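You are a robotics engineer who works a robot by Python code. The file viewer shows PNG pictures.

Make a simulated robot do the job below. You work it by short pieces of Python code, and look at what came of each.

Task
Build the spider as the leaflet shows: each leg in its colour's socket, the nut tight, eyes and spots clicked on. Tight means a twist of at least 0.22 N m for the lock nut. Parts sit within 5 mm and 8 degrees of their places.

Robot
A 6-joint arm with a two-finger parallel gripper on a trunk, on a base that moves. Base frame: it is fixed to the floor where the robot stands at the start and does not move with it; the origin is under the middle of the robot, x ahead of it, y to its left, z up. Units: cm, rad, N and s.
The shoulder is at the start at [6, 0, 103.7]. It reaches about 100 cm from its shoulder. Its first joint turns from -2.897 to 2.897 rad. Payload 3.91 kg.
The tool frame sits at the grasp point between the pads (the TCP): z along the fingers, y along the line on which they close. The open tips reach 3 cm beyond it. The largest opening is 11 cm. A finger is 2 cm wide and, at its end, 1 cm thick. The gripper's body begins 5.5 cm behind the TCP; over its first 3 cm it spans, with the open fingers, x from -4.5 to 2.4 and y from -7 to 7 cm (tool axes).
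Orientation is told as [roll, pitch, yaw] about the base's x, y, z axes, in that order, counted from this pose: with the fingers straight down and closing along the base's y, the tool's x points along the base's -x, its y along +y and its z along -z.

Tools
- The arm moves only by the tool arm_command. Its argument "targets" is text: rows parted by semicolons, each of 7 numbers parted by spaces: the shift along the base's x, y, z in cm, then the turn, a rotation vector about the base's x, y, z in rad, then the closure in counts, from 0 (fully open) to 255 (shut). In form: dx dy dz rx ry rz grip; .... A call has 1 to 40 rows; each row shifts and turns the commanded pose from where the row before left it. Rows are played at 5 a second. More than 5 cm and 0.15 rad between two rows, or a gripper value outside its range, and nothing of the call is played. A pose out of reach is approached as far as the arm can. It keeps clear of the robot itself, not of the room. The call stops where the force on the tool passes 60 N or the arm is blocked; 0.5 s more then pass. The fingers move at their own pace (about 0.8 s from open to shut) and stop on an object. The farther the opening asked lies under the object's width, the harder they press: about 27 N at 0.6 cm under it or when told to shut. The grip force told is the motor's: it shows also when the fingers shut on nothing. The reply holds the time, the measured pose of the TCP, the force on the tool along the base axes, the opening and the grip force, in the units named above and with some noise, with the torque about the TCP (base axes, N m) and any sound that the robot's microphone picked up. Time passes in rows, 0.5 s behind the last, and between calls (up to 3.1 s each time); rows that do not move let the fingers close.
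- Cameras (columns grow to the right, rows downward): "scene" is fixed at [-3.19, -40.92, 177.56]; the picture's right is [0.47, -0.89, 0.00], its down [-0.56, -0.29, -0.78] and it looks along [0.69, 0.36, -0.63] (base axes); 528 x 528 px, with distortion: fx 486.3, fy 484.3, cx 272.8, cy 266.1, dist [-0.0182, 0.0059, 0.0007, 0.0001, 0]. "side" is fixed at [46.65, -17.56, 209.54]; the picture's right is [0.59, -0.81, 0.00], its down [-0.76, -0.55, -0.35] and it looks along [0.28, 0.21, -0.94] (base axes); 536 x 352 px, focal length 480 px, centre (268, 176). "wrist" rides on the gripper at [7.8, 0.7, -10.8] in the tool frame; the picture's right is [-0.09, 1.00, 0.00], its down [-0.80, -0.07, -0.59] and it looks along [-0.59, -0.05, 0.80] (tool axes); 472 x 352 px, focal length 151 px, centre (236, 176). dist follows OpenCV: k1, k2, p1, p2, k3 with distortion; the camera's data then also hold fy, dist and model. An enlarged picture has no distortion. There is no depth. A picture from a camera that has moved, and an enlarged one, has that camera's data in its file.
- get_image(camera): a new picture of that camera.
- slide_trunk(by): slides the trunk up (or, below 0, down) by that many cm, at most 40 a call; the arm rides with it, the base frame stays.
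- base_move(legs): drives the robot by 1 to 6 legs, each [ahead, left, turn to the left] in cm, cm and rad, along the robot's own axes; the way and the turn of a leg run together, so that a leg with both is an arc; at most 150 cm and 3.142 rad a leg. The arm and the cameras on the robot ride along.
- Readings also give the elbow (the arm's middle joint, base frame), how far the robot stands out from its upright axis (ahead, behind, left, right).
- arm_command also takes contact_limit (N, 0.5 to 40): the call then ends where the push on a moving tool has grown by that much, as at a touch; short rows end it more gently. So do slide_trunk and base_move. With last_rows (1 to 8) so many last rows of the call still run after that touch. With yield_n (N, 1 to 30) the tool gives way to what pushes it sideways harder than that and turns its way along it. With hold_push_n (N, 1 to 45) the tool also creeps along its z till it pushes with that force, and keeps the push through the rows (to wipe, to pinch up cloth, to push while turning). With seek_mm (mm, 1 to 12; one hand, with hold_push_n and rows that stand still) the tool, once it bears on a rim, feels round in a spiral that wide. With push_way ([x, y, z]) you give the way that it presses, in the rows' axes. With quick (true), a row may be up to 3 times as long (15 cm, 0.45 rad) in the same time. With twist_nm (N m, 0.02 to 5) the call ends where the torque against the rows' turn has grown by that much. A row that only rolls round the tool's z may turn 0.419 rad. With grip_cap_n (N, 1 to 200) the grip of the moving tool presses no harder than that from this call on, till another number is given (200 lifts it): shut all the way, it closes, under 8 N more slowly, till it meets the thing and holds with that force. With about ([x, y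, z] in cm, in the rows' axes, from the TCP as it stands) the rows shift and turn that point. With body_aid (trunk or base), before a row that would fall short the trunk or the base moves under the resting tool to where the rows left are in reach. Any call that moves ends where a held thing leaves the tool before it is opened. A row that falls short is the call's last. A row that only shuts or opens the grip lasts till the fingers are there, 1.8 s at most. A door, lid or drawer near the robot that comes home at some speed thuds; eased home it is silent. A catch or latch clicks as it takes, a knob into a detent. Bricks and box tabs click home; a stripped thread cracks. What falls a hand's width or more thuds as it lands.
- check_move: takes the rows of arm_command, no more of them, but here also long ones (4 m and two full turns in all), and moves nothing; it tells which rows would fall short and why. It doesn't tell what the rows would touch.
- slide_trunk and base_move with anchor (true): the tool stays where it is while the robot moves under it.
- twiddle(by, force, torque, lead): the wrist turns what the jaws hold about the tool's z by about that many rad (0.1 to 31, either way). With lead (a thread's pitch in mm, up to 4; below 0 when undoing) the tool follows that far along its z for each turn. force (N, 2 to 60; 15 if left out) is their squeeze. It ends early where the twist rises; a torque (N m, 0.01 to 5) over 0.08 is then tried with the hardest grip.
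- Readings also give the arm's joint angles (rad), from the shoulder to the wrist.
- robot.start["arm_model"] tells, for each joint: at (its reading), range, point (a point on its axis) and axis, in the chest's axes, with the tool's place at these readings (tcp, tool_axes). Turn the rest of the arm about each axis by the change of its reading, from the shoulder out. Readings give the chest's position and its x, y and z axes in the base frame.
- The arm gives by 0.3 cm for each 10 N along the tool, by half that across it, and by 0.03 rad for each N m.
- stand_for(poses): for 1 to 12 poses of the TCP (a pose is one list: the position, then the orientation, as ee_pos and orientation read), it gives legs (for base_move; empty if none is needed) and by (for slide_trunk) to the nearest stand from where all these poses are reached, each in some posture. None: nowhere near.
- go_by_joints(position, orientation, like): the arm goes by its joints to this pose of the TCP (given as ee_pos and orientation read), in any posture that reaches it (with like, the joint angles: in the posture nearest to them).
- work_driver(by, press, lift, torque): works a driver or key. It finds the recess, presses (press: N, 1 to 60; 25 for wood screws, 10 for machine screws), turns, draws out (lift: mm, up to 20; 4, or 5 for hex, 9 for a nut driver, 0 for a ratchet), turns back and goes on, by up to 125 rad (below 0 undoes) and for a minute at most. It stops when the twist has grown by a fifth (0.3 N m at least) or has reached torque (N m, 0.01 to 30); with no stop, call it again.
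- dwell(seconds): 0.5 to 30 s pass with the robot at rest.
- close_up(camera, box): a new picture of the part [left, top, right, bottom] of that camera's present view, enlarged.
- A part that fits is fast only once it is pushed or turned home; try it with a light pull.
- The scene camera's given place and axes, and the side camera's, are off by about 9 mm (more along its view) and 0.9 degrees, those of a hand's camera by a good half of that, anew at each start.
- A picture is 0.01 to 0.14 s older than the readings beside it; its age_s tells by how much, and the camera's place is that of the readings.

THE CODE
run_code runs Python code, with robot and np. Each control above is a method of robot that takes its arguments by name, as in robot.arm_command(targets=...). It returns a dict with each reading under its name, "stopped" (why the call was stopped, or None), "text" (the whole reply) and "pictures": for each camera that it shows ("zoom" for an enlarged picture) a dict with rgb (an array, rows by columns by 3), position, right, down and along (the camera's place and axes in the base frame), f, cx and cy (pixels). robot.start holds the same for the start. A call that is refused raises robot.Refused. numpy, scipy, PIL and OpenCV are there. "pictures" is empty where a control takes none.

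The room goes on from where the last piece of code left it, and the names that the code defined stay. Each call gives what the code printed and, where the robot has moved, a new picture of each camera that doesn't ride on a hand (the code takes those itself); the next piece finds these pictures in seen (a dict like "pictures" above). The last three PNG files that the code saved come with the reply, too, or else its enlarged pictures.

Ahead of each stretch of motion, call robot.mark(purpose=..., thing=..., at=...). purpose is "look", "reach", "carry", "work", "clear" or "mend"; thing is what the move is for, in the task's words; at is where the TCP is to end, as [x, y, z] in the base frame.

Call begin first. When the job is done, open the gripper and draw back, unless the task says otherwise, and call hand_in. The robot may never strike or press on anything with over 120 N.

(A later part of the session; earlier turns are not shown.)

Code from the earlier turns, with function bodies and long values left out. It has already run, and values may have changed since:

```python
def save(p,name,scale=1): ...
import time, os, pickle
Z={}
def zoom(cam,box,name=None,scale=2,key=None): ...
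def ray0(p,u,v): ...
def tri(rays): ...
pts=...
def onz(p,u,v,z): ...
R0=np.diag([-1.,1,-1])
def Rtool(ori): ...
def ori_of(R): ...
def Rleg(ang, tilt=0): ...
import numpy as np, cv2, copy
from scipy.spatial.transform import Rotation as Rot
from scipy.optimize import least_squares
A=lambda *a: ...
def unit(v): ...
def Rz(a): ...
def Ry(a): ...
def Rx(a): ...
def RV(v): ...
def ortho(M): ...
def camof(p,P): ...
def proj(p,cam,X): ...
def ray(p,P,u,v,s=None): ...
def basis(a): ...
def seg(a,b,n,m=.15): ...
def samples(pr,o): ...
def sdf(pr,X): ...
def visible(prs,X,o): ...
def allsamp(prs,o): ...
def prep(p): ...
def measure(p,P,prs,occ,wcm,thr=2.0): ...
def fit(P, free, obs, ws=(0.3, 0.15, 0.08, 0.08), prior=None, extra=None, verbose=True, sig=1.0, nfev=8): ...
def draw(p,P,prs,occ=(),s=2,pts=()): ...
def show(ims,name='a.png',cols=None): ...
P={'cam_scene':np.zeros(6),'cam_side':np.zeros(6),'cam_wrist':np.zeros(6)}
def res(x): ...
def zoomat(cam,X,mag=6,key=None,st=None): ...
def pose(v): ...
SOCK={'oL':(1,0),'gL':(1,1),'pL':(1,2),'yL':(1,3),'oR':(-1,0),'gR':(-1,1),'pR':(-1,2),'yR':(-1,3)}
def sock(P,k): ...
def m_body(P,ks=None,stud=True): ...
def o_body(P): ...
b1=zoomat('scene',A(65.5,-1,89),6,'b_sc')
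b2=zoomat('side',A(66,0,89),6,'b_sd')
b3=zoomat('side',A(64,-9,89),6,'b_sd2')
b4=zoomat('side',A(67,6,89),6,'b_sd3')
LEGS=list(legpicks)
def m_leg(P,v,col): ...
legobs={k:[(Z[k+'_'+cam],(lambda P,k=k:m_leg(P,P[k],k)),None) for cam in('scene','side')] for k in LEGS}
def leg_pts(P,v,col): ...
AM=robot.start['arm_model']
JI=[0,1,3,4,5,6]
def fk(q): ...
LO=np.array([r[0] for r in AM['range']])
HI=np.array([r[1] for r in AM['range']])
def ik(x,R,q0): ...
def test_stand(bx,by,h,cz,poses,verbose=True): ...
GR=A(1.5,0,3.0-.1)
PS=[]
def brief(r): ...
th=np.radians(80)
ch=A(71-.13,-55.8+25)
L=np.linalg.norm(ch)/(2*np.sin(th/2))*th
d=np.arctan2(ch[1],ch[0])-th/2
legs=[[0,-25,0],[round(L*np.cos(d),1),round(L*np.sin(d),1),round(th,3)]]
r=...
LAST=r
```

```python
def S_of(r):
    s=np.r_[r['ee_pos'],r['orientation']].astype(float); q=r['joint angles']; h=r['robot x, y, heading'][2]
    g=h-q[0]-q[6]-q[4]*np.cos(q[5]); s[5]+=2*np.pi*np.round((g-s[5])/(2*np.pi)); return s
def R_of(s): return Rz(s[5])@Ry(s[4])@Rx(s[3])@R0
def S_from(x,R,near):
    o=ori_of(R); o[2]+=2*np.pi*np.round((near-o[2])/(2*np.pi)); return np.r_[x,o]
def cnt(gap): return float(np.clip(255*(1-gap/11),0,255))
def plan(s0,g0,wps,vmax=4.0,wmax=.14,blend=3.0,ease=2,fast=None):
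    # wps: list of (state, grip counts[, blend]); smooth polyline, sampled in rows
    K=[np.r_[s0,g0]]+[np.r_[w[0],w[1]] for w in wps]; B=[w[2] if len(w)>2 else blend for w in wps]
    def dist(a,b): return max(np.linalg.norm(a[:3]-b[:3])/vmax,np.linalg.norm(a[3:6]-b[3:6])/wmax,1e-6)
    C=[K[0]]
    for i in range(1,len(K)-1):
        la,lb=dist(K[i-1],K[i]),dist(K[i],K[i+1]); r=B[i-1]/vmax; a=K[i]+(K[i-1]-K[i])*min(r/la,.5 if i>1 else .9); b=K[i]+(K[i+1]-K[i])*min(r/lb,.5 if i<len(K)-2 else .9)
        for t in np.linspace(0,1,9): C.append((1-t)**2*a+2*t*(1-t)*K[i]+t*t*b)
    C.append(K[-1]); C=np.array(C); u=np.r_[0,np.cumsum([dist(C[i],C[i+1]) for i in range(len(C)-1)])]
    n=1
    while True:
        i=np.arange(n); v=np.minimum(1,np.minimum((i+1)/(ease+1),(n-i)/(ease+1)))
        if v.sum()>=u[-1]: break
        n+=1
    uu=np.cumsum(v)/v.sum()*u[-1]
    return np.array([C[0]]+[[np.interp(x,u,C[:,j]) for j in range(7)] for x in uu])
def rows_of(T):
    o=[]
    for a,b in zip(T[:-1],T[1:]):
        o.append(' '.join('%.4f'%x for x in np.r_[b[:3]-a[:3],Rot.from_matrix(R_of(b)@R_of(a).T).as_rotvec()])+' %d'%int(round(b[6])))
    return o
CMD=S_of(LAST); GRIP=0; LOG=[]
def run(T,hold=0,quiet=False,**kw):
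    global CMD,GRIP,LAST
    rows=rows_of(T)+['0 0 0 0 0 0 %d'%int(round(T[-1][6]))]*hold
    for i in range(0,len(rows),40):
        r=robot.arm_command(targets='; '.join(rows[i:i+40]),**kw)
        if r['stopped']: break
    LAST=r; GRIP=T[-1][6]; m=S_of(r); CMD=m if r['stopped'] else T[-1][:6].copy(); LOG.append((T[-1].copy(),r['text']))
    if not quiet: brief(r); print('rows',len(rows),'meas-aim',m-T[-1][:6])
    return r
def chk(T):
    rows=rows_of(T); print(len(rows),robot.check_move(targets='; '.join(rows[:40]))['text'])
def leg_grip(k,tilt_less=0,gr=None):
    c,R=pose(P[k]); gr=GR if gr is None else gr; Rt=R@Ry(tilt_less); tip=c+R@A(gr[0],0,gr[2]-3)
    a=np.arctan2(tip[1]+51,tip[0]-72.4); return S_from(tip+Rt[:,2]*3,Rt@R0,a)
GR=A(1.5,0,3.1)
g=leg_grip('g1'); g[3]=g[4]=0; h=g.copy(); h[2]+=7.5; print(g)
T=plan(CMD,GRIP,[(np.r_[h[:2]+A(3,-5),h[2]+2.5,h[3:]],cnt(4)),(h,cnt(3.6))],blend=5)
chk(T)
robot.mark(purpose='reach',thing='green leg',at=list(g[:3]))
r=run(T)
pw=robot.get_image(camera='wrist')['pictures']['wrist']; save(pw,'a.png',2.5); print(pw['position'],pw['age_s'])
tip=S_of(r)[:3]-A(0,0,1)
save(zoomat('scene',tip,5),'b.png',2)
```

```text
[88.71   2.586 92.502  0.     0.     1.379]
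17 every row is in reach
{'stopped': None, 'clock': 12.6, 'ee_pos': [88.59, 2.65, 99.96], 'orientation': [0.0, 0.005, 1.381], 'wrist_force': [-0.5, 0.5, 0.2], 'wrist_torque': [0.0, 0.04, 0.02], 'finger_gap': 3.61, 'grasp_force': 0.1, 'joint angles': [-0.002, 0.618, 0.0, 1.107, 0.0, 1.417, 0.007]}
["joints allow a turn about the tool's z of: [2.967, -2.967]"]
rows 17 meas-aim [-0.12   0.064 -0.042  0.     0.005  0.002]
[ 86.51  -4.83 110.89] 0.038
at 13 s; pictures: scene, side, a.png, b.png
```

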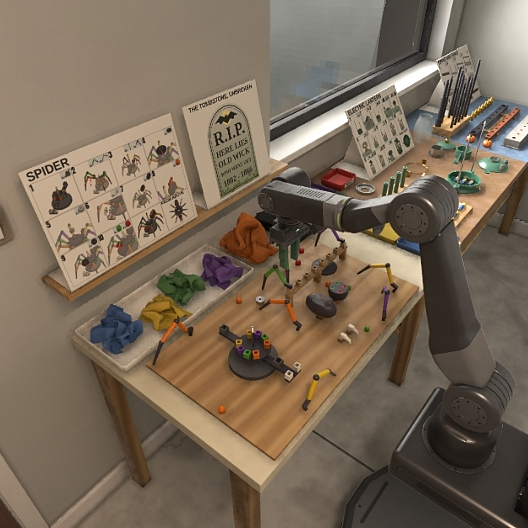

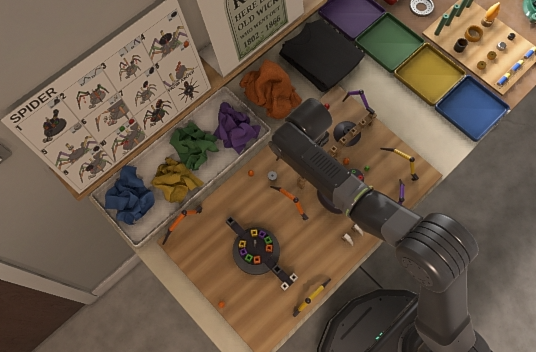

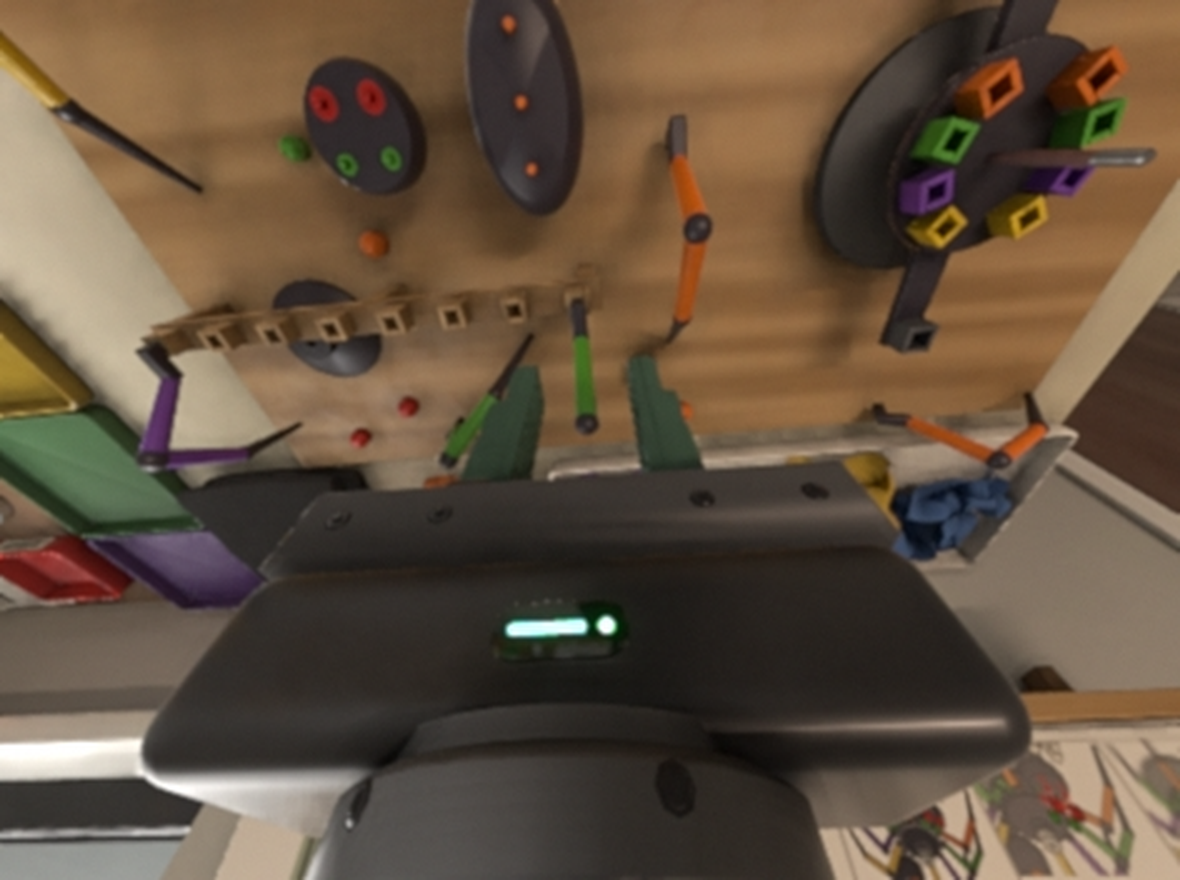

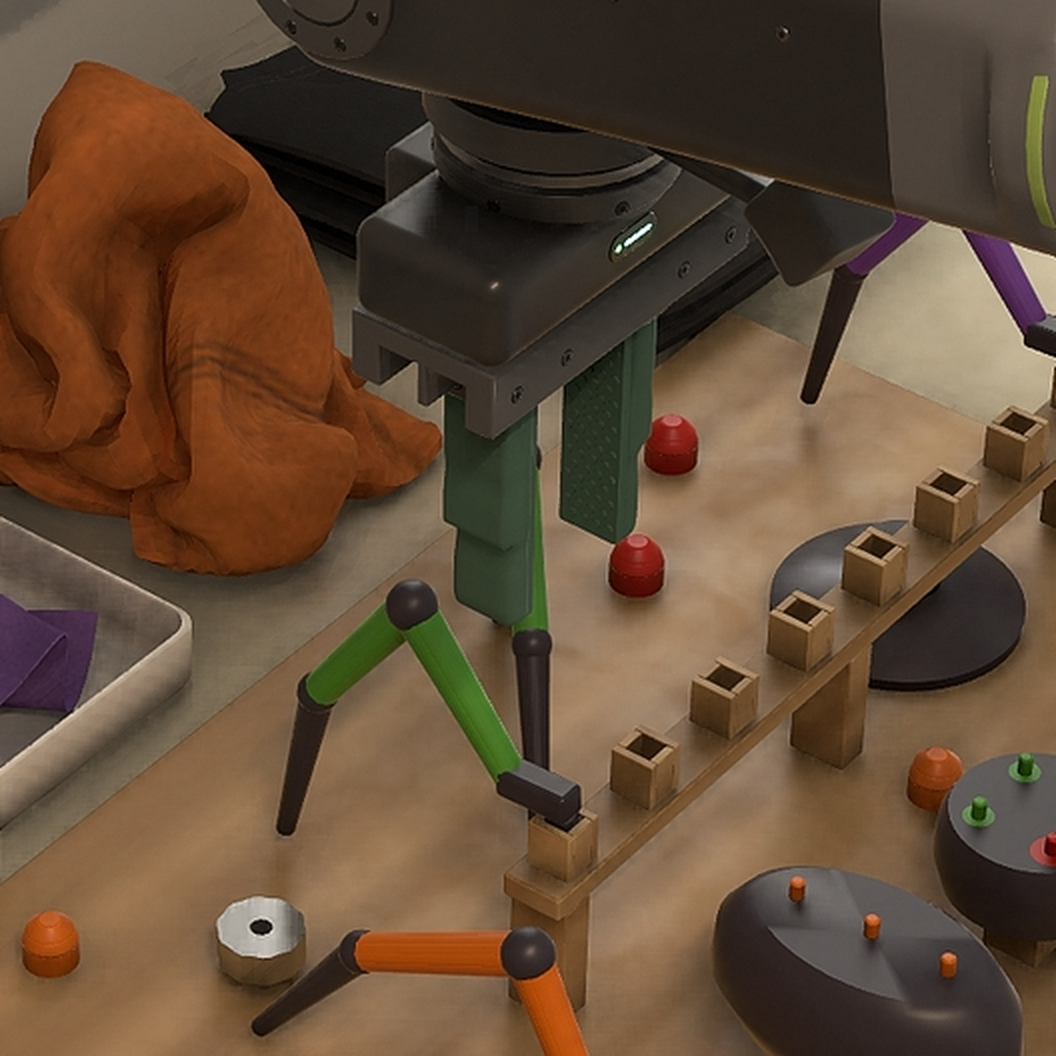

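```python
ST={}
def Rcam(p): return ortho(np.array([p['right'],p['down'],p['along']],float).T)
Rs0=Rtool([0.0003,0,0]); MR=Rs0.T@Rcam(Z['w0']); MT=A(7.8,.7,-10.8); print(MR.T)
def station():
    p=robot.get_image(camera='wrist')['pictures']['wrist']; p['cam']='wrist'; n=len(ST); p['st']=n; p['scale']=2
    R=Rcam(p)@MR.T; ST[n]=dict(p=p,x=A(*p['position'])-R@MT,R=R,r=LAST,gap=LAST['finger_gap'],cmd=CMD.copy()); P['d_%d'%n]=np.zeros(6); return n
def tool(P,n):
    s=ST[n]; d=P['d_%d'%n]; Q=RV(d[3:]); o=A(*s['p']['position']); return o+d[:3]+Q@(s['x']-o),Q@s['R']
def wz(n,X,mag=6,key=None):
    base=ST[n]['p']; W,H=472,352; u,v=proj(base,camof(base,P),X)+.5; w,h=W/mag/2,H/mag/2
    u=np.clip(u,w,W-w); v=np.clip(v,h,H-h)
    p=robot.close_up(camera='wrist',box=[int(round(u-w)),int(round(v-h)),int(round(u+w)),int(round(v+h))])['pictures']['zoom']
    p['cam']='wrist'; p['scale']=2; p['st']=n
    if key: Z[key]=p
    return p
n=station(); print(ST[n]['x'],ori_of(ST[n]['R']))
P['fg']=A(1.0,3.0,0,0,0.0)  # half width, tip z, x off, y off, gap off
def m_fing(P,n):
    c,R=tool(P,n); f=P['fg']; o=[]
    for s in(1,-1):
        y=s*(ST[n]['gap']+f[4])/2+f[3]; q=lambda x,z:c+R@A(x+f[2],y,z)
        o+=[('line',q(-f[0],f[1]),q(f[0],f[1]),6),('line',q(f[0],f[1]),q(f[0],-2),10),('line',q(-f[0],f[1]),q(-f[0],-2),10)]
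    return o
def grip_prims(c,R,gap,shrink=0.0,cam=True):
    o=[]; B=lambda x0,x1,y0,y1,z0,z1:('box',c+R@A((x0+x1)/2,(y0+y1)/2,(z0+z1)/2),R,np.abs(A(x1-x0,y1-y0,z1-z0))/2-shrink,.05,0)
    for s in(1,-1):
        g=gap/2; o+=[B(-1,1,s*g,s*(g+.9),0,3),B(-1.05,1.05,s*g,s*(g+1.4),-2.5,.4),B(-1.15,1.15,s*g,s*(g+1.8),-5.5,-2.3)]
    o+=[B(-2.4,2.4,-7,7,-10.5,-5.5),B(-4.5,-2.3,-4.5,4.5,-11,-7)]
    if cam: o+=[B(5.5,10.2,-1.8,3.2,-14,-9.6),('cone',c+R[:,2]*-10,c+R[:,2]*-26,4.8,5.5,0)]
    return o
def o_grip(P,n,cam=False): c,R=tool(P,n); return grip_prims(c,R,ST[n]['gap'],.03,cam)
c,R=tool(P,n)
wf=wz(n,c+R[:,2]*1.5,4); sf=zoomat('scene',c-R[:,2]*1.5,6)
wb=wz(n,A(66,1,89),3.2); wl={k:wz(n,leg_pts(P,P[k],k)['knee']*.4+P[k][:3]*.3+leg_pts(P,P[k],k)['foot']*.3,m) for k,m in [('o1',3.5),('p1',5),('o2',6),('g2',6),('y1',4)]}
show([draw(wf,P,m_fing(P,n)+m_leg(P,P['g1'],'g'),o_grip(P,n)),draw(wb,P,m_body(P),o_body(P))],'a.png',1)
show(draw(sf,P,m_fing(P,n),o_grip(P,n)),'b.png')
```

```text
[[-0.088  0.996 -0.   ]
 [-0.8   -0.071 -0.595]
 [-0.593 -0.052  0.803]]
[ 88.668   2.651 100.058] [-0.001  0.004  1.381]
at 13 s; pictures: a.png, b.png
```

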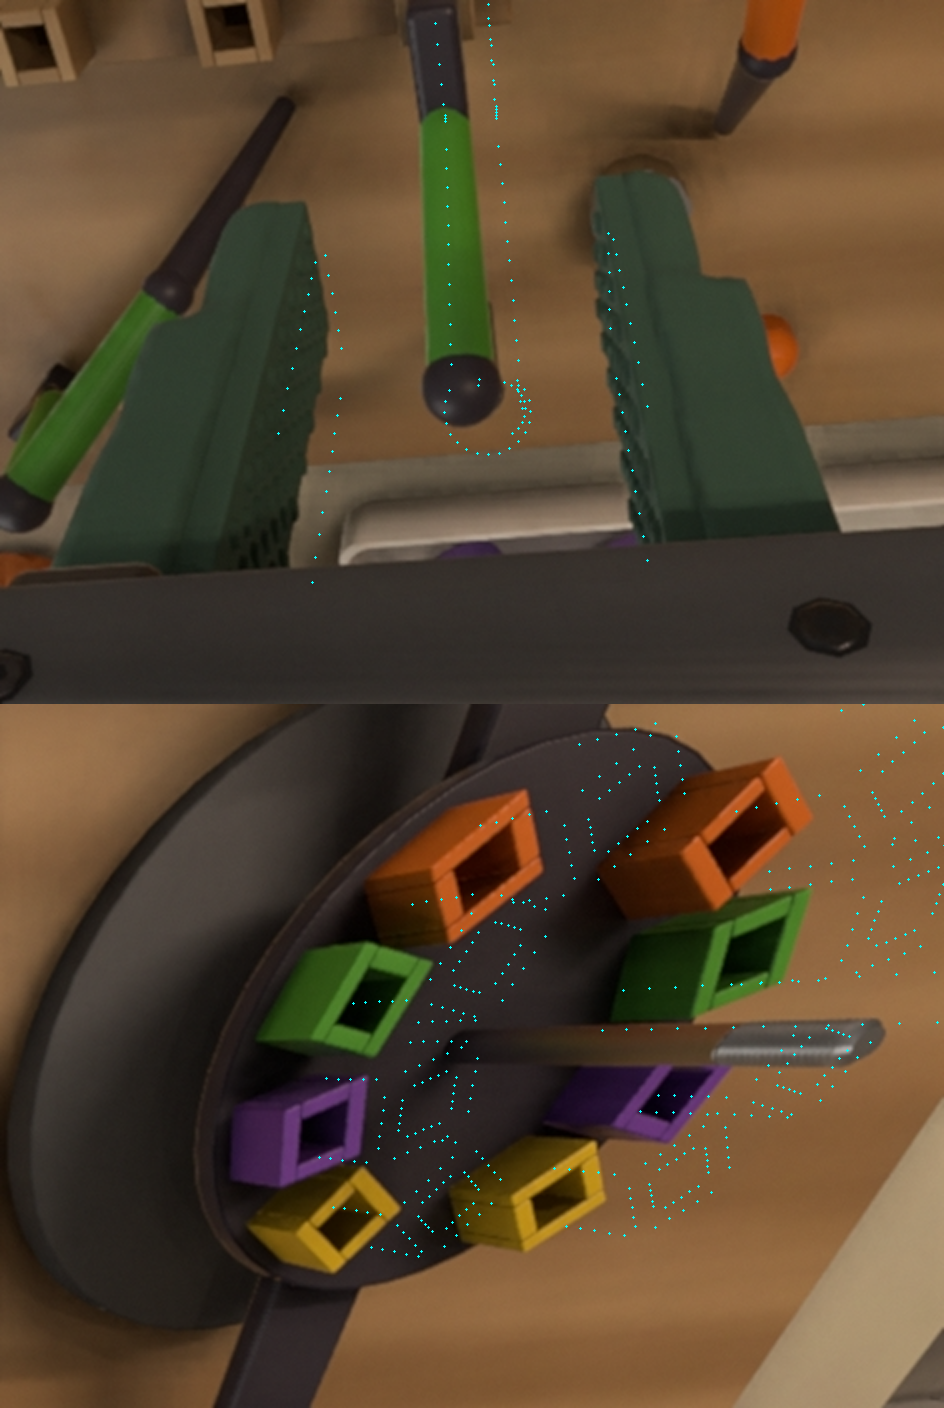

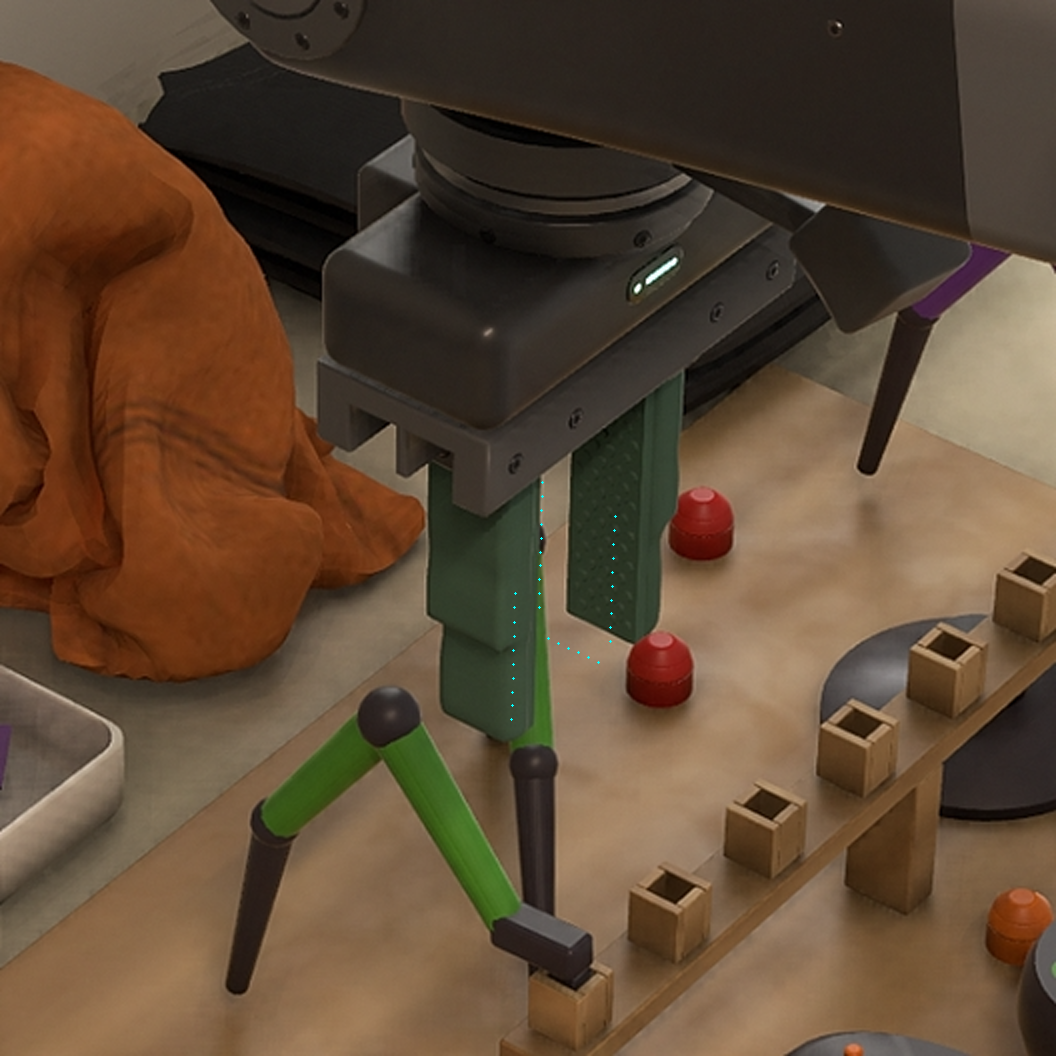

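```python
Z['wf0']=wf; Z['wb0']=wb; Z['sf0']=sf; Z['wfull0']=dict(ST[0]['p']); Z['wfull0']['scale']=2.5
Z['w0']['st']='s'
# landmarks: project the fitted models into the fixed cameras to get precise observations
LM={}
for k in LEGS:
    q=leg_pts(P,P[k],k)
    for nme in('knee','ank','foot'): LM[k+nme]=q[nme]
    LM[k+'peg']=q['peg']
for k in list(SOCK)+['fL','fR','head','abd']: LM[k]=sock(P,k)[0]
OBS=[]
for k,X in LM.items():
    for key in('b_sc','b_sd'):
        p=Z[key]; u,v=proj(p,camof(p,P),X); OBS.append((k,key,(u+.5)*2-.5,(v+.5)*2-.5,1.5))
OBS+=[('g1knee','wf0',461,390,2),('o1foot','wf0',725,125,3),('g2ank','wf0',169,288,3),('g2foot','wf0',285,106,3),('g2knee','wf0',22,502,3),
('oL','wb0',489,162,3),('gL','wb0',377,296,3),('pL','wb0',325,429,3),('yL','wb0',350,514,3),('oR','wb0',748,132,3),('gR','wb0',757,252,3),('yR','wb0',554,488,3),
('o1knee','wfull0',698,228,1.5),('p1knee','wfull0',152,460,2),('p1foot','wfull0',298,426,2),('o2knee','wfull0',1001,461,2),('y1foot','wfull0',199,188,2),('y1ank','wfull0',67,110,2),('abd','wfull0',919,337,2)]
names=list(LM)
TOBS=[(('f',1,-1,3.61),'wf0',304,203,3),(('f',-1,-1,3.61),'wf0',327,325,4),(('f',1,1,3.61),'wf0',595,179,3),(('f',-1,-1,3.61),'sf0',568,609,2),(('f',1,-1,3.61),'sf0',638,644,2),
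(('f',1,-1,11),'w0',206,309,2),(('f',-1,-1,11),'w0',232,385,2),(('f',1,1,11),'w0',761,263,2),(('f',-1,1,11),'w0',752,343,2),
(('s',1,1),'sf0',515,463,1.5),(('s',1,0),'sf0',576,418,1.5),(('s',-1,0),'sf0',717,312,1.5),(('s',-1,1),'sf0',773,270,1.5),
(('s',1,1),'wfull0',816,490,1.5),(('s',1,0),'wfull0',703,498,1.5),(('s',-1,0),'wfull0',440,513,1.5),(('s',-1,1),'wfull0',337,519,1.5),(('s',1,0),'wf0',830,626,3),
(('s',1,1),'w0',953,551,2),(('s',1,0),'w0',722,565,2),(('s',-1,0),'w0',185,597,2)]
def resid(x):
    P['cam_scene']=x[:6];P['cam_side']=x[6:12];P['cam_wrist']=x[12:18]; sc=x[18:22]; hw=x[22]; L=dict(zip(names,x[23:].reshape(-1,3)))
    r=[x[:6]/A(.5,.5,.8,.009,.009,.009),x[6:12]/A(.5,.5,.8,.009,.009,.009),x[12:18]/A(.3,.3,.45,.005,.005,.005)]
    cams={k:camof(Z[k],P) for k in ('b_sc','b_sd','wf0','wb0','wfull0','sf0','w0')}
    def e(X,key,u,v,sd): p=Z[key]; return ((proj(p,cams[key],X)+.5)*p['scale']-.5-A(u,v))/sd
    for k,key,u,v,sd in OBS: r.append(e(L[k],key,u,v,sd))
    for t,key,u,v,sd in TOBS:
        q=A(t[1]*hw,t[2]*t[3]/2,3) if t[0]=='f' else A(sc[0],t[1]*sc[1+t[2]],sc[3])
        c,R=(A(*Z['w0']['position'])-Rs0@MT,Rs0) if key=='w0' else tool(P,0)
        r.append(e(c+R@q,key,u,v,sd))
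    z=np.array([L[k+'foot'][2] for k in LEGS if k not in('g1','p1')]); r.append((z-z.mean())/.03)
    z=np.array([L[k+'peg'][2] for k in LEGS if k not in('g1','p1')]); r.append((z-z.mean())/.04)
    resid.L=L
    return np.concatenate(r)
x0=np.r_[P['cam_scene'],P['cam_side'],P['cam_wrist'],2.3,3.2,5.9,-6.3,1.0,np.array([LM[k] for k in names]).ravel()]
s=least_squares(resid,x0,x_scale='jac',max_nfev=15); r=resid(s.x)
print(s.x[:23]); print(np.round(r[:18],1)); print(np.round(r[18+len(LM)*4:],1))
sd=np.sqrt(np.diag(np.linalg.inv(s.jac.T@s.jac))); print(sd[:26])
for k in('g1knee','g1peg','oL','o2foot','y1foot','y2foot','g2foot'): print(k,resid.L[k],resid.L[k]-LM[k])
```

```text
[ 0.021  0.101  0.043  0.002 -0.002 -0.009 -0.085 -0.075  1.053  0.005 -0.002 -0.001  0.193  0.475 -0.051 -0.001 -0.    -0.     2.237  2.489  4.533 -6.158
  0.916]
[ 0.   0.2  0.1  0.2 -0.2 -1.  -0.2 -0.2  1.3  0.6 -0.3 -0.1  0.6  1.6 -0.1 -0.2 -0.1 -0.1]
[ 0.7 -1.1  0.5 -0.6 -0.3  2.2 -0.2  0.5  0.1 -0.1  0.1  0.4 -0.5 -0.3 -0.2 -0.3  0.   0.8 -0.1 -0.4 -0.5 -1.   0.9  2.  -0.1  0.1  0.7 -0.2  0.7 -0.7 -0.7
 -0.8 -0.7  0.4 -0.2 -0.5  0.6  1.3  1.3 -0.4  0.9  0.  -0.9 -0.1  0.7  0.1 -1.8 -1.6 -0.4 -0.9 -0.3 -0.3 -0.1 -0.6 -0.8  0.9  0.5  0.2 -0.2  0.2 -0.2  0.3
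 -0.2  0.4 -0.7  0.5 -0.9 -0.2 -0.2  0.6  0.4  0.7  0.1  0.   0.9 -0.5  0.1 -0.3 -0.2  0.2  0.  -0.2 -0.1  0.2  0.1 -0.   0.1  0.   0.  -0.   0.  -0.1]
[0.228 0.187 0.462 0.001 0.002 0.002 0.259 0.319 0.424 0.003 0.002 0.002 0.019 0.036 0.047 0.002 0.002 0.002 0.033 0.017 0.027 0.04  0.016 0.045 0.053 0.084]
g1knee [90.02   7.484 92.692] [ 0.548  1.009 -1.489]
g1peg [88.918  1.999 86.246] [ 0.525  0.948 -1.539]
oL [67.926 -1.945 88.172] [ 0.327  0.795 -1.442]
o2foot [53.123 22.477 81.464] [ 0.099  0.972 -1.477]
y1foot [111.699 -10.141  81.461] [ 0.811  0.955 -1.672]
y2foot [ 71.714 -18.953  81.462] [ 0.447  0.689 -1.568]
g2foot [94.178  5.221 81.468] [ 0.592  1.026 -1.654]
at 13 s; pictures: none, as the robot has not moved
```

```python
Lnew=resid.L; a=np.array([LM[k] for k in names]); b=np.array([Lnew[k] for k in names])
Rk=Rot.align_vectors(b-b.mean(0),a-a.mean(0))[0].as_matrix(); sk=np.linalg.norm(b-b.mean(0))/np.linalg.norm(a-a.mean(0)); print(sk,Rot.from_matrix(Rk).as_rotvec())
mv=lambda X: b.mean(0)+sk*Rk@(X-a.mean(0))
dyaw=Rot.from_matrix(Rk).as_rotvec()[2]
for k in LEGS+['body']: P[k][:3]=mv(P[k][:3]); P[k][3]+=dyaw
P['scr']=s.x[18:22].copy(); P['fg']=A(s.x[22],3,0,0,0); P['zb']=A(81.19)
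def tobs_res(P):
    r=[]; sc=P['scr']; hw=P['fg'][0]; cams={k:camof(Z[k],P) for k in ('wf0','wfull0','sf0','w0')}
    for t,key,u,v,sd in TOBS:
        q=A(t[1]*hw,t[2]*t[3]/2,3) if t[0]=='f' else A(sc[0],t[1]*sc[1+t[2]],sc[3])
        c,R=(A(*Z['w0']['position'])-Rs0@MT,Rs0) if key=='w0' else tool(P,0); p=Z[key]
        r.append(((proj(p,cams[key],c+R@q)+.5)*p['scale']-.5-A(u,v))/sd)
    return np.concatenate(r)
STAND=['o1','o2','y1','y2','g2','p2']
def ground_res(P,ks=STAND):
    return np.array([(leg_pts(P,P[k],k)['foot'][2]-P['lr'][7]-P['zb'][0])/.015 for k in ks])
CAMPRI={'cam_scene':(np.zeros(6),[.5,.5,.8,.009,.009,.009]),'cam_side':(np.zeros(6),[.5,.5,.8,.009,.009,.009]),'cam_wrist':(np.zeros(6),[.3,.3,.45,.005,.005,.005])}
og=lambda P:o_grip(P,0)
wobs={k:[(p,(lambda P,k=k:m_leg(P,P[k],k)),og)] for k,p in wl.items()}; wobs['g1']=[(wf,lambda P:m_leg(P,P['g1'],'g'),og)]
bobs=[(p,m_body,o_body) for p in (b1,b2,b3,b4,wb)]
t=time.time()
for k in LEGS: fit(P,[k],legobs[k]+wobs.get(k,[]),ws=(.15,),nfev=5,verbose=False)
fit(P,[('body',range(4)),('bd',[0,1,2,4,5,7]),('bd2',range(7))],bobs,ws=(.15,.08),nfev=5)
ALLOBS=sum(legobs.values(),[])+sum(wobs.values(),[])+bobs
pri=dict(CAMPRI); pri['lg']=(P['lg'].copy(),.05)
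fit(P,LEGS+[('body',range(4)),'cam_scene','cam_side','cam_wrist','scr',('fg',[0]),'zb','lk','lz','lg',('bd',[0,1,2]),('bd2',range(5))],ALLOBS,ws=(.1,.07),nfev=5,prior=pri,extra=lambda P:np.r_[tobs_res(P),ground_res(P)],sig=1.5)
print(time.time()-t)
for k in('cam_scene','cam_side','cam_wrist','scr','fg','zb','body','bd','bd2','lg','lz','lk'): print(k,P[k])
for k in LEGS: q=leg_pts(P,P[k],k); print(k,P[k][:3],np.degrees(P[k][3:]),q['foot'][2].round(2),q['peg'][2].round(2))
print(np.round(tobs_res(P),1))
```

```text
1.0100361657540906 [0.001 0.003 0.005]
sc:645/655 0.24px | si:562/580 0.16px | si:386/403 0.16px | si:465/481 0.18px | wr:430/447 0.33px
sc:174/196 0.31px | si:177/191 0.30px | sc:169/171 0.26px | si:169/172 0.26px | sc:185/192 0.32px | si:163/164 0.22px | sc:168/187 0.38px | si:174/194 0.31px | sc:180/187 0.34px | si:172/175 0.20px | sc:124/146 0.44px | si:131/134 0.26px | sc:167/179 0.33px | si:160/170 0.29px | sc:182/189 0.30px | si:167/168 0.45px | wr:159/165 0.23px | wr:159/177 0.49px | wr:128/130 0.39px | wr:103/116 0.56px | wr:57/58 0.19px | wr:90/103 0.34px | sc:644/654 0.22px | si:561/580 0.17px | si:387/403 0.14px | si:467/480 0.13px | wr:434/447 0.36px
51.77501392364502
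cam_scene [-0.823  0.268  0.353  0.004  0.005 -0.004]
cam_side [-0.386  0.303  1.301  0.009  0.     0.007]
cam_wrist [ 0.24   0.468 -0.038 -0.002 -0.005  0.006]
scr [ 2.217  2.498  4.546 -6.134]
fg [0.912 3.    0.    0.    0.   ]
zb [81.205]
body [66.351  1.298 86.364 -1.755  0.     0.   ]
bd [3.454 0.663 0.611 1.8   0.723 0.422 6.95  0.29 ]
bd2 [ 7.88   9.665 12.223  1.577  0.811  0.911  0.624  4.6    6.2   -4.3  ]
lg [ 0.375  1.635 -0.299  2.071  0.459  0.963  1.785  0.393]
lz [ 0.442  4.853  0.845 -0.    -5.884]
lk [ 8.346  8.341 10.332  9.847]
g1 [89.057  2.063 87.841] [79.376  0.02  -0.083] 81.95 86.21
o2 [66.587 20.375 82.745] [169.88  -20.477  -0.06 ] 81.47 81.21
o1 [81.232 -4.485 82.74 ] [ 80.281 -20.535  -0.146] 81.48 81.21
p1 [116.266  -2.99   87.874] [79.508  0.042 -0.127] 81.98 86.24
y1 [108.672 -22.946  82.707] [ 77.044 -21.446  -0.282] 81.48 81.19
g2 [104.103  11.383  82.723] [-147.871  -24.068   -0.055] 81.48 81.23
p2 [ 95.424 -23.529  82.662] [ 19.694 -24.425   0.008] 81.49 81.17
y2 [ 58.832 -16.342  82.692] [-10.76  -21.507   0.046] 81.48 81.17
[ 1.2 -0.1  1.1  0.1 -1.  -0.5  0.2  0.1 -2.2 -1.8 -0.3 -0.   0.   0.3  0.  -1.6 -0.4 -0.1  0.7  0.2 -0.3 -0.1 -0.8 -0.6 -1.2 -0.8 -0.7 -0.2 -1.  -0.5 -0.3
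  1.1  0.6  1.6 -0.1 -0.6  1.  -1.7 -0.1 -0.9 -0.5  1. ]
at 13 s; pictures: none, as the robot has not moved
```

```python
def T3(*o): 
    x,e=tri([ray(Z[a],P,u,v) for a,u,v in o]); return x
def OZ(k,u,v,z): o,d=ray(Z[k],P,u,v); return o+d*(z-o[2])/d[2]
Q={k:T3(*pts[k]) for k in('nut','rack2','rack6','abd_p1','abd_p2','abd_p3','red1','hr1','stud_top','stud_base')}
Q['hr2']=T3(('sc_far',447,709),('sd_far',746,602)); Q['hg1']=T3(('sc_far',327,718),('sd_far',666,601)); Q['hg2']=T3(('sc_far',374,674),('sd_far',704,565))
Q['fang1']=T3(('sc_fang',465,280),('sd_fang',322,531)); Q['fang2']=T3(('sc_fang',540,198),('sd_fang',417,438))
Q['grn2']=T3(('sc_fang',688,208),('sd_fang',566,438)); Q['spot3']=T3(('sc_rack',952,463),('sd_rack',1231,453)); Q['red2']=T3(('sc_rack',656,91),('sd_far',536,153))
Q['spot1']=OZ('sd_body',288,903,82.9); Q['spot2']=OZ('sd_rack',353,566,82.9); Q['grn1']=OZ('sd_far',786,542,82.7); Q['cap']=OZ('sd_rack',1248,184,84)
Q['cloth']=T3(('sc_rack',150,40),('sd_far',200,90))
for k,v in Q.items(): print(k,v)
BY=np.radians(-10.55); RB=Rz(BY); ZB=81.2
def bx(c,h,R=RB): return ('box',A(*c),R,A(*h),.02,0)
def cyl(x,z0,z1,r): return ('cone',A(x[0],x[1],z0),A(x[0],x[1],z1),r,r,0)
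rd=(Q['rack6']-Q['rack2'])/4; rd[2]=0; rk=[Q['rack2']+rd*(i-1) for i in range(8)]; rc=(rk[0]+rk[7])/2
OB={'board':[bx([80,5,ZB-5],[70,40,5])],
'rack':[bx([*p[:2],86.95],[.72,.72,.75]) for p in rk]+[bx([*rc[:2],85.9],[15,.95,.35])]+[bx([*p[:2],83.4],[.7,.95,2.3]) for p in(rk[0],rc,rk[7])],
'abd':[bx([*Q['abd_p2'][:2],85.2],[2.7,4.8,3.0])],'head':[cyl((Q['hr1']+Q['hr2']+Q['hg1']+Q['hg2'])/4,81.2,86.7,2.8)],
'fang1':[bx([*(Q['fang1']+RB@A(0,-1,0))[:2],82.7],[.8,2.2,1.5])],'fang2':[bx([*(Q['fang2']+RB@A(0,-1,0))[:2],82.7],[.8,2.2,1.5])],
'nut':[cyl(Q['nut'],81.2,82.6,1.3)],'cap':[cyl(Q['cap'],81.2,82.3,4.1),cyl(Q['cap'],81.2,84,1.4)],
'cloth':[cyl(A(117,24),80,90,9)],'basket':[bx([78,33,83],[30,9,4.5])],'shelf':[bx([80,55,110],[70,10,25])]}
for k in('spot1','spot2','spot3','red1','red2','grn1','grn2'): OB[k]=[cyl(Q[k],81.2,83,.8)]
def body_obs():
    c,R=pose(P['body']); return m_body(P)+[cyl(c,c[2]-.8,c[2],4.6),cyl(c,ZB,ZB+1.3,6.2),cyl(c,ZB,c[2],1.5),bx(c+R@A(1.2,0,-1.2),[11.8,1,.4],R),bx(c+R@A(12.2,0,-1.2),[.8,2.4,.4],R)]
OB['body']=body_obs()
for k in LEGS: OB[k]=m_leg(P,P[k],k)
def surf(prs,step=.5):
    o=[]
    for p in prs:
        if p[0]=='box':
            g=np.stack(np.meshgrid(*[np.linspace(-h,h,max(2,int(2*h/(step if max(p[3])<3 else 1.5))+1)) for h in p[3]]),-1).reshape(-1,3); g=g[(np.abs(np.abs(g)-p[3])<1e-6).any(1)]; o.append(p[1]+g@p[2].T)
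        elif p[0]=='sph': o.append(p[1]+p[2]*unit(np.array([[i,j,k] for i in(-1,0,1) for j in(-1,0,1) for k in(-1,0,1) if i or j or k],float)))
        elif p[0]=='cone':
            e,g=basis(unit(p[2]-p[1])); n=max(2,int(np.linalg.norm(p[2]-p[1])/(step if p[3]<2 else 2))+1); m=8 if p[3]<1 else 20
            for t in np.linspace(0,1,n): a=np.linspace(0,2*np.pi,m,endpoint=False)[:,None]; o.append(p[1]+(p[2]-p[1])*t+(p[3]+(p[4]-p[3])*t)*(e*np.cos(a)+g*np.sin(a)))
    return np.concatenate(o)
def clear(T,held=None,skip=(),sub=3,gmin=0,lim=1.5):
    # held: points in the tool frame
    best={}
    for i in range(len(T)-1):
        for t in np.arange(1,sub+1)/sub:
            s=T[i]+(T[i+1]-T[i])*t; R=R_of(s); sets={'hand':surf(grip_prims(s[:3],R,max(gmin,11*(1-s[6]/255))),.6)}
            if held is not None: sets['held']=s[:3]+held@R.T
            for nm,X in sets.items():
                X=X[X[:,2]<135]
                for k,prs in OB.items():
                    if k in skip or (nm,k) in skip: continue
                    Y=X if k=='shelf' else X[X[:,2]<101]
                    if len(Y)==0: continue
                    d=min(sdf(p,Y).min() for p in prs)
                    if d<best.get((nm,k),(lim,))[0]: best[(nm,k)]=(round(float(d),2),round(i+t,1))
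    print('rows',len(T)-1,'near:',best); return best
def sync():
    global CMD
    n=station(); c,R=tool(P,n); CMD=S_from(c,R,S_of(LAST)[5]); return n
c,R=tool(P,0); CMD=S_from(c,R,1.38)
GR=A(1.4,0,3.15)
g=leg_grip('g1'); g[3]=g[4]=0; print(g)
T=plan(CMD,GRIP,[(g+A(0,0,3,0,0,0),cnt(2.6)),(g,cnt(2.2))],vmax=3); clear(T)
```

```text
nut [86.131 10.189 82.559]
rack2 [92.967  1.387 87.751]
rack6 [108.541  -1.499  87.692]
abd_p1 [89.274 -4.954 88.258]
abd_p2 [88.801 -7.379 88.285]
abd_p3 [88.368 -9.812 88.276]
red1 [107.612   8.386  82.533]
hr1 [96.028 -9.941 86.646]
stud_top [66.406  1.329 93.533]
stud_base [66.41   1.341 86.497]
hr2 [ 98.463 -10.394  86.669]
hg1 [96.452 -7.545 86.711]
hg2 [98.853 -8.    86.715]
fang1 [ 83.203 -16.279  83.866]
fang2 [ 87.035 -17.02   83.942]
grn2 [ 89.993 -20.498  82.534]
spot3 [102.423  -4.105  82.582]
red2 [113.925  10.084  82.6  ]
spot1 [50.018  0.304 82.9  ]
spot2 [83.442 15.668 82.9  ]
grn1 [103.701 -10.114  82.7  ]
cap [109.818   0.253  84.   ]
cloth [106.756  23.904  84.399]
[89.311  3.441 90.991  0.     0.     1.385]
rows 6 near: {('hand', 'g1'): (0.63, np.float64(6.0)), ('hand', 'rack'): (0.48, np.float64(6.0))}
at 13 s; pictures: none, as the robot has not moved
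```

```python
robot.mark(purpose='reach',thing='green leg',at=list(g[:3]))
r=run(T)
def dpri(n): return {'d_%d'%n:(np.zeros(6),[.03,.03,.03,.002,.002,.002])}
def inhand(P,v,n):
    c,R=tool(P,n); x,Q_=v if isinstance(v,tuple) else pose(v); Rl=(R@R0).T@Q_
    return (R@R0).T@(x-c), np.degrees(Rot.from_matrix(Rl).as_euler('xyz'))
n=sync(); c,R=tool(P,n); print(CMD-g)
w1=wz(n,P['g1'][:3]+A(0,1,1.5),3.5); s1=zoomat('scene',c,6); w2=wz(n,leg_pts(P,P['o1'],'o')['knee']+A(0,0,-2),2)
og=lambda P,n=n:o_grip(P,n)
fit(P,['d_%d'%n],[(w1,lambda P:m_leg(P,P['g1'],'g'),og),(w2,lambda P:m_leg(P,P['o1'],'o'),og)],ws=(.15,.08),prior=dpri(n))
print(P['d_%d'%n],inhand(P,P['g1'],n))
show([draw(w1,P,m_leg(P,P['g1'],'g')+m_fing(P,n),og(P),1.6),draw(s1,P,m_leg(P,P['g1'],'g')+m_fing(P,n),og(P),1.3)],'a.png')
```

```text
{'stopped': None, 'clock': 14.3, 'ee_pos': [89.22, 3.36, 90.96], 'orientation': [0.004, -0.002, 1.383], 'wrist_force': [-0.1, 0.3, 0.3], 'wrist_torque': [0.01, -0.01, 0.0], 'finger_gap': 2.19, 'grasp_force': 0.0, 'joint angles': [0.009, 0.714, 0.0, 1.215, 0.005, 1.208, -0.005]}
["joints allow a turn about the tool's z of: [2.967, -2.967]"]
rows 6 meas-aim [-0.091 -0.081 -0.031  0.004 -0.002 -0.002]
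[-0.044 -0.168  0.166  0.005 -0.004 -0.002]
wr:78/102 0.57px | wr:170/171 0.25px
[-0.009  0.001  0.043 -0.    -0.001 -0.001] (array([-1.239, -0.02 , -3.354]), array([-0.287,  0.235,  0.17 ]))
at 14 s; pictures: scene, side, a.png
```

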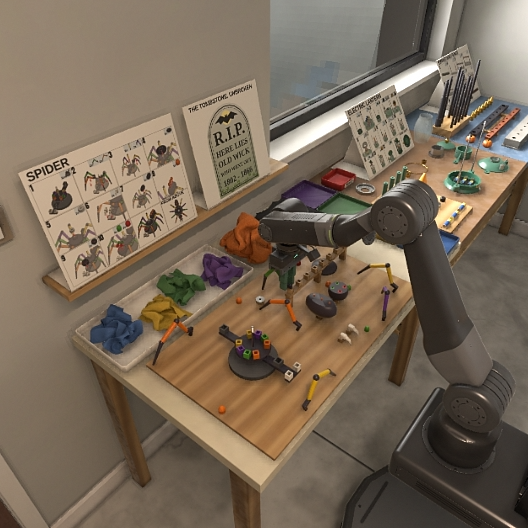

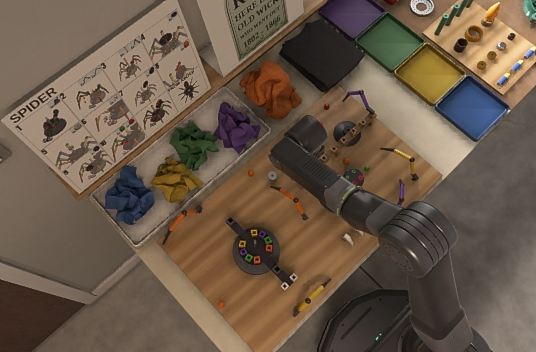

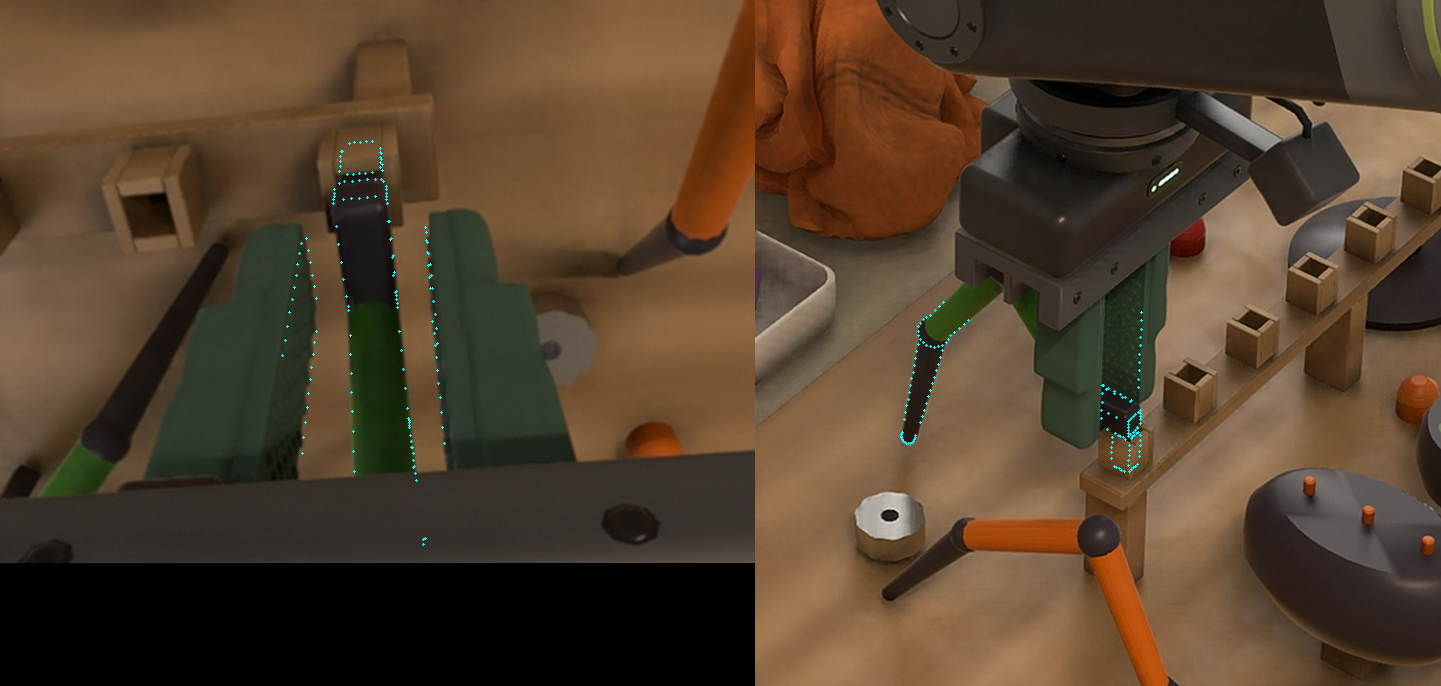

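```python
def held_pts(H,col): return surf(m_leg(P,(R0.T@H[0],R0.T@H[1]),col),.5)   # H: leg pose in the hand's level frame
def tool_for(c,R,H,near):
    Rl=R@H[1].T; return S_from(c-Rl@H[0],Rl@R0,near)
def arm_dir(x): return np.arctan2(x[1]+51,x[0]-72.4)
def above(k,H,up):
    c,R=sock(P,k); return tool_for(c+A(0,0,up+P['lg'][1]),R,H,arm_dir(c))
def up(s,dz): return s+A(0,0,dz,0,0,0)
def atz(s,z): s=s.copy(); s[2]=z; return s
H=(A(-1.24,0,-3.2),np.eye(3)); s0=up(CMD,-.15); a=above('gR',H,.7)
Tc=np.array([np.r_[CMD,GRIP],np.r_[s0,GRIP],np.r_[s0,255]])
T=plan(s0,255,[(atz(s0,100.5),255,5),(atz(a,100.5),255,4),(a,255)]); del OB['g1']
clear(T,held_pts(H,'g'),gmin=.92); chk(T)
r=run(Tc,hold=1)
```

```text
rows 19 near: {('hand', 'rack'): (0.73, np.float64(0.3)), ('held', 'board'): (0.91, np.float64(0.3)), ('held', 'rack'): (-0.39, np.float64(0.3)), ('held', 'body'): (0.7, np.float64(19.0))}
19 every row is in reach
{'stopped': None, 'clock': 15.3, 'ee_pos': [89.17, 3.26, 90.91], 'orientation': [-0.003, -0.009, 1.38], 'wrist_force': [0.8, 1.0, -0.1], 'wrist_torque': [0.0, -0.01, -0.05], 'finger_gap': 0.91, 'grasp_force': 26.9, 'joint angles': [0.005, 0.712, 0.0, 1.225, -0.002, 1.194, 0.0]}
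['mean force: [0.48, 0.3, 0.08]', "joints allow a turn about the tool's z of: [2.967, -2.967]"]
rows 3 meas-aim [-0.097 -0.013 -0.097 -0.008 -0.005 -0.004]
at 15 s; pictures: scene, side
```

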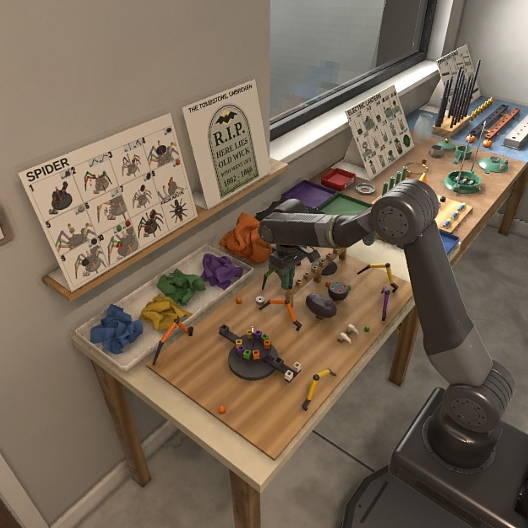

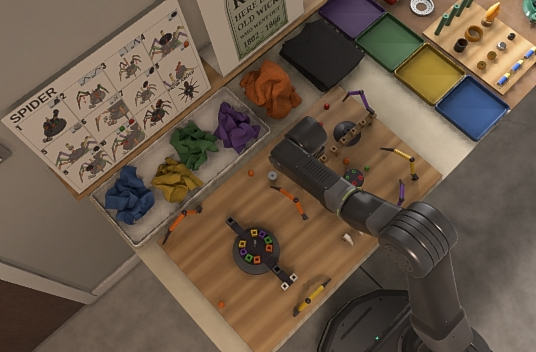

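```python
robot.mark(purpose='carry',thing='green leg',at=list(up(a,-2.3)[:3]))
r=run(T)
def look_leg(col,sk,H,view=True,others=()):
    n=sync(); c,R=tool(P,n); Rl=R@R0; x=c+Rl@H[0]; e=Rot.from_matrix(Rl@H[1]).as_euler('ZYX'); P['held']=np.r_[x,e]; prior0=P['held'].copy()
    w1=wz(n,x+A(0,0,-.6),6); w2=wz(n,x+Rl@A(-1,0,0),2.3); s1=zoomat('scene',x+Rl@A(4,0,-.5),6); d1=zoomat('side',x+Rl@A(6,0,-1),5)
    oth=lambda P:sum([m_leg(P,P[k],k) for k in others],[])
    ml=lambda P:m_leg(P,P['held'],col); ol=lambda P:o_grip(P,n,False)+m_body(P)+o_body(P)+oth(P); ol2=lambda P:o_grip(P,n,True)+m_body(P)+o_body(P)+oth(P)
    ob=lambda P:o_grip(P,n,False)+ml(P)+o_body(P)+oth(P); ob2=lambda P:o_grip(P,n,True)+ml(P)+o_body(P)+oth(P)
    b0=P['body'].copy()
    fit(P,['d_%d'%n],[(w1,m_body,ob),(w2,m_body,ob)],ws=(.15,.07),prior={'d_%d'%n:(np.zeros(6),[.1,.1,.1,.003,.003,.003])})
    m=measure(s1,P,m_body(P),ob2(P),.1); print('body in scene',np.median(np.abs(m['off'])).round(2) if m else None,'d',P['d_%d'%n])
    c,R=tool(P,n); Rl=R@R0; P['held']=np.r_[c+Rl@H[0],Rot.from_matrix(Rl@H[1]).as_euler('ZYX')]
    sd=fit(P,['held'],[(w1,ml,ol),(w2,ml,ol),(s1,ml,ol2)],ws=(.2,.1,.07),prior={'held':(P['held'].copy(),[.2,.2,.2,.03,.05,.03])})
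    x,Rh=pose(P['held']); Hn=(Rl.T@(x-c),Rl.T@Rh); sc,sR=sock(P,sk); peg=leg_pts(P,P['held'],col)['peg']
    print('in hand',Hn[0],np.degrees(Rot.from_matrix(Hn[1]).as_euler('xyz')),'sd',sd[:3].round(3))
    print('peg end in socket frame',sR.T@(peg-sc),'turn',np.degrees(Rot.from_matrix(sR.T@Rh).as_euler('xyz')))
    global CMD; CMD=S_from(c,R,CMD[5])
    if view: show([draw(w1,P,ml(P)+m_body(P),o_grip(P,n)+o_body(P),1.6),draw(s1,P,ml(P)+m_body(P),o_grip(P,n,True)+o_body(P),1.3)],'a.png')
    ST[n].update(w1=w1,w2=w2,s1=s1,d1=d1,held=P['held'].copy(),col=col,others=tuple(others))
    return Hn,n
H,n=look_leg('g','gR',H)
```

```text
{'stopped': None, 'clock': 19.6, 'ee_pos': [61.48, 0.96, 93.53], 'orientation': [-0.008, -0.001, -3.027], 'wrist_force': [-0.3, 0.1, -0.4], 'wrist_torque': [0.0, -0.02, -0.01], 'finger_gap': 0.91, 'grasp_force': 26.8, 'joint angles': [-0.51, 0.602, 0.0, 1.325, 0.002, 1.206, -1.36]}
["joints allow a turn about the tool's z of: [4.363, -1.571]"]
rows 19 meas-aim [-0.207  0.191 -0.169 -0.008 -0.001  0.002]
wr:67/188 1.42px | wr:260/522 0.80px
body in scene 0.26 d [ 0.028  0.045  0.043 -0.001  0.     0.008]
wr:47/62 0.83px | wr:65/70 0.51px | sc:81/118 0.52px
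in hand [-1.287  0.023 -2.873] [ 0.038  1.436 -1.136] sd [0.01  0.003 0.023]
peg end in socket frame [ 0.024 -0.141  1.024] turn [-0.326  1.274 -0.675]
at 20 s; pictures: scene, side, a.png
```

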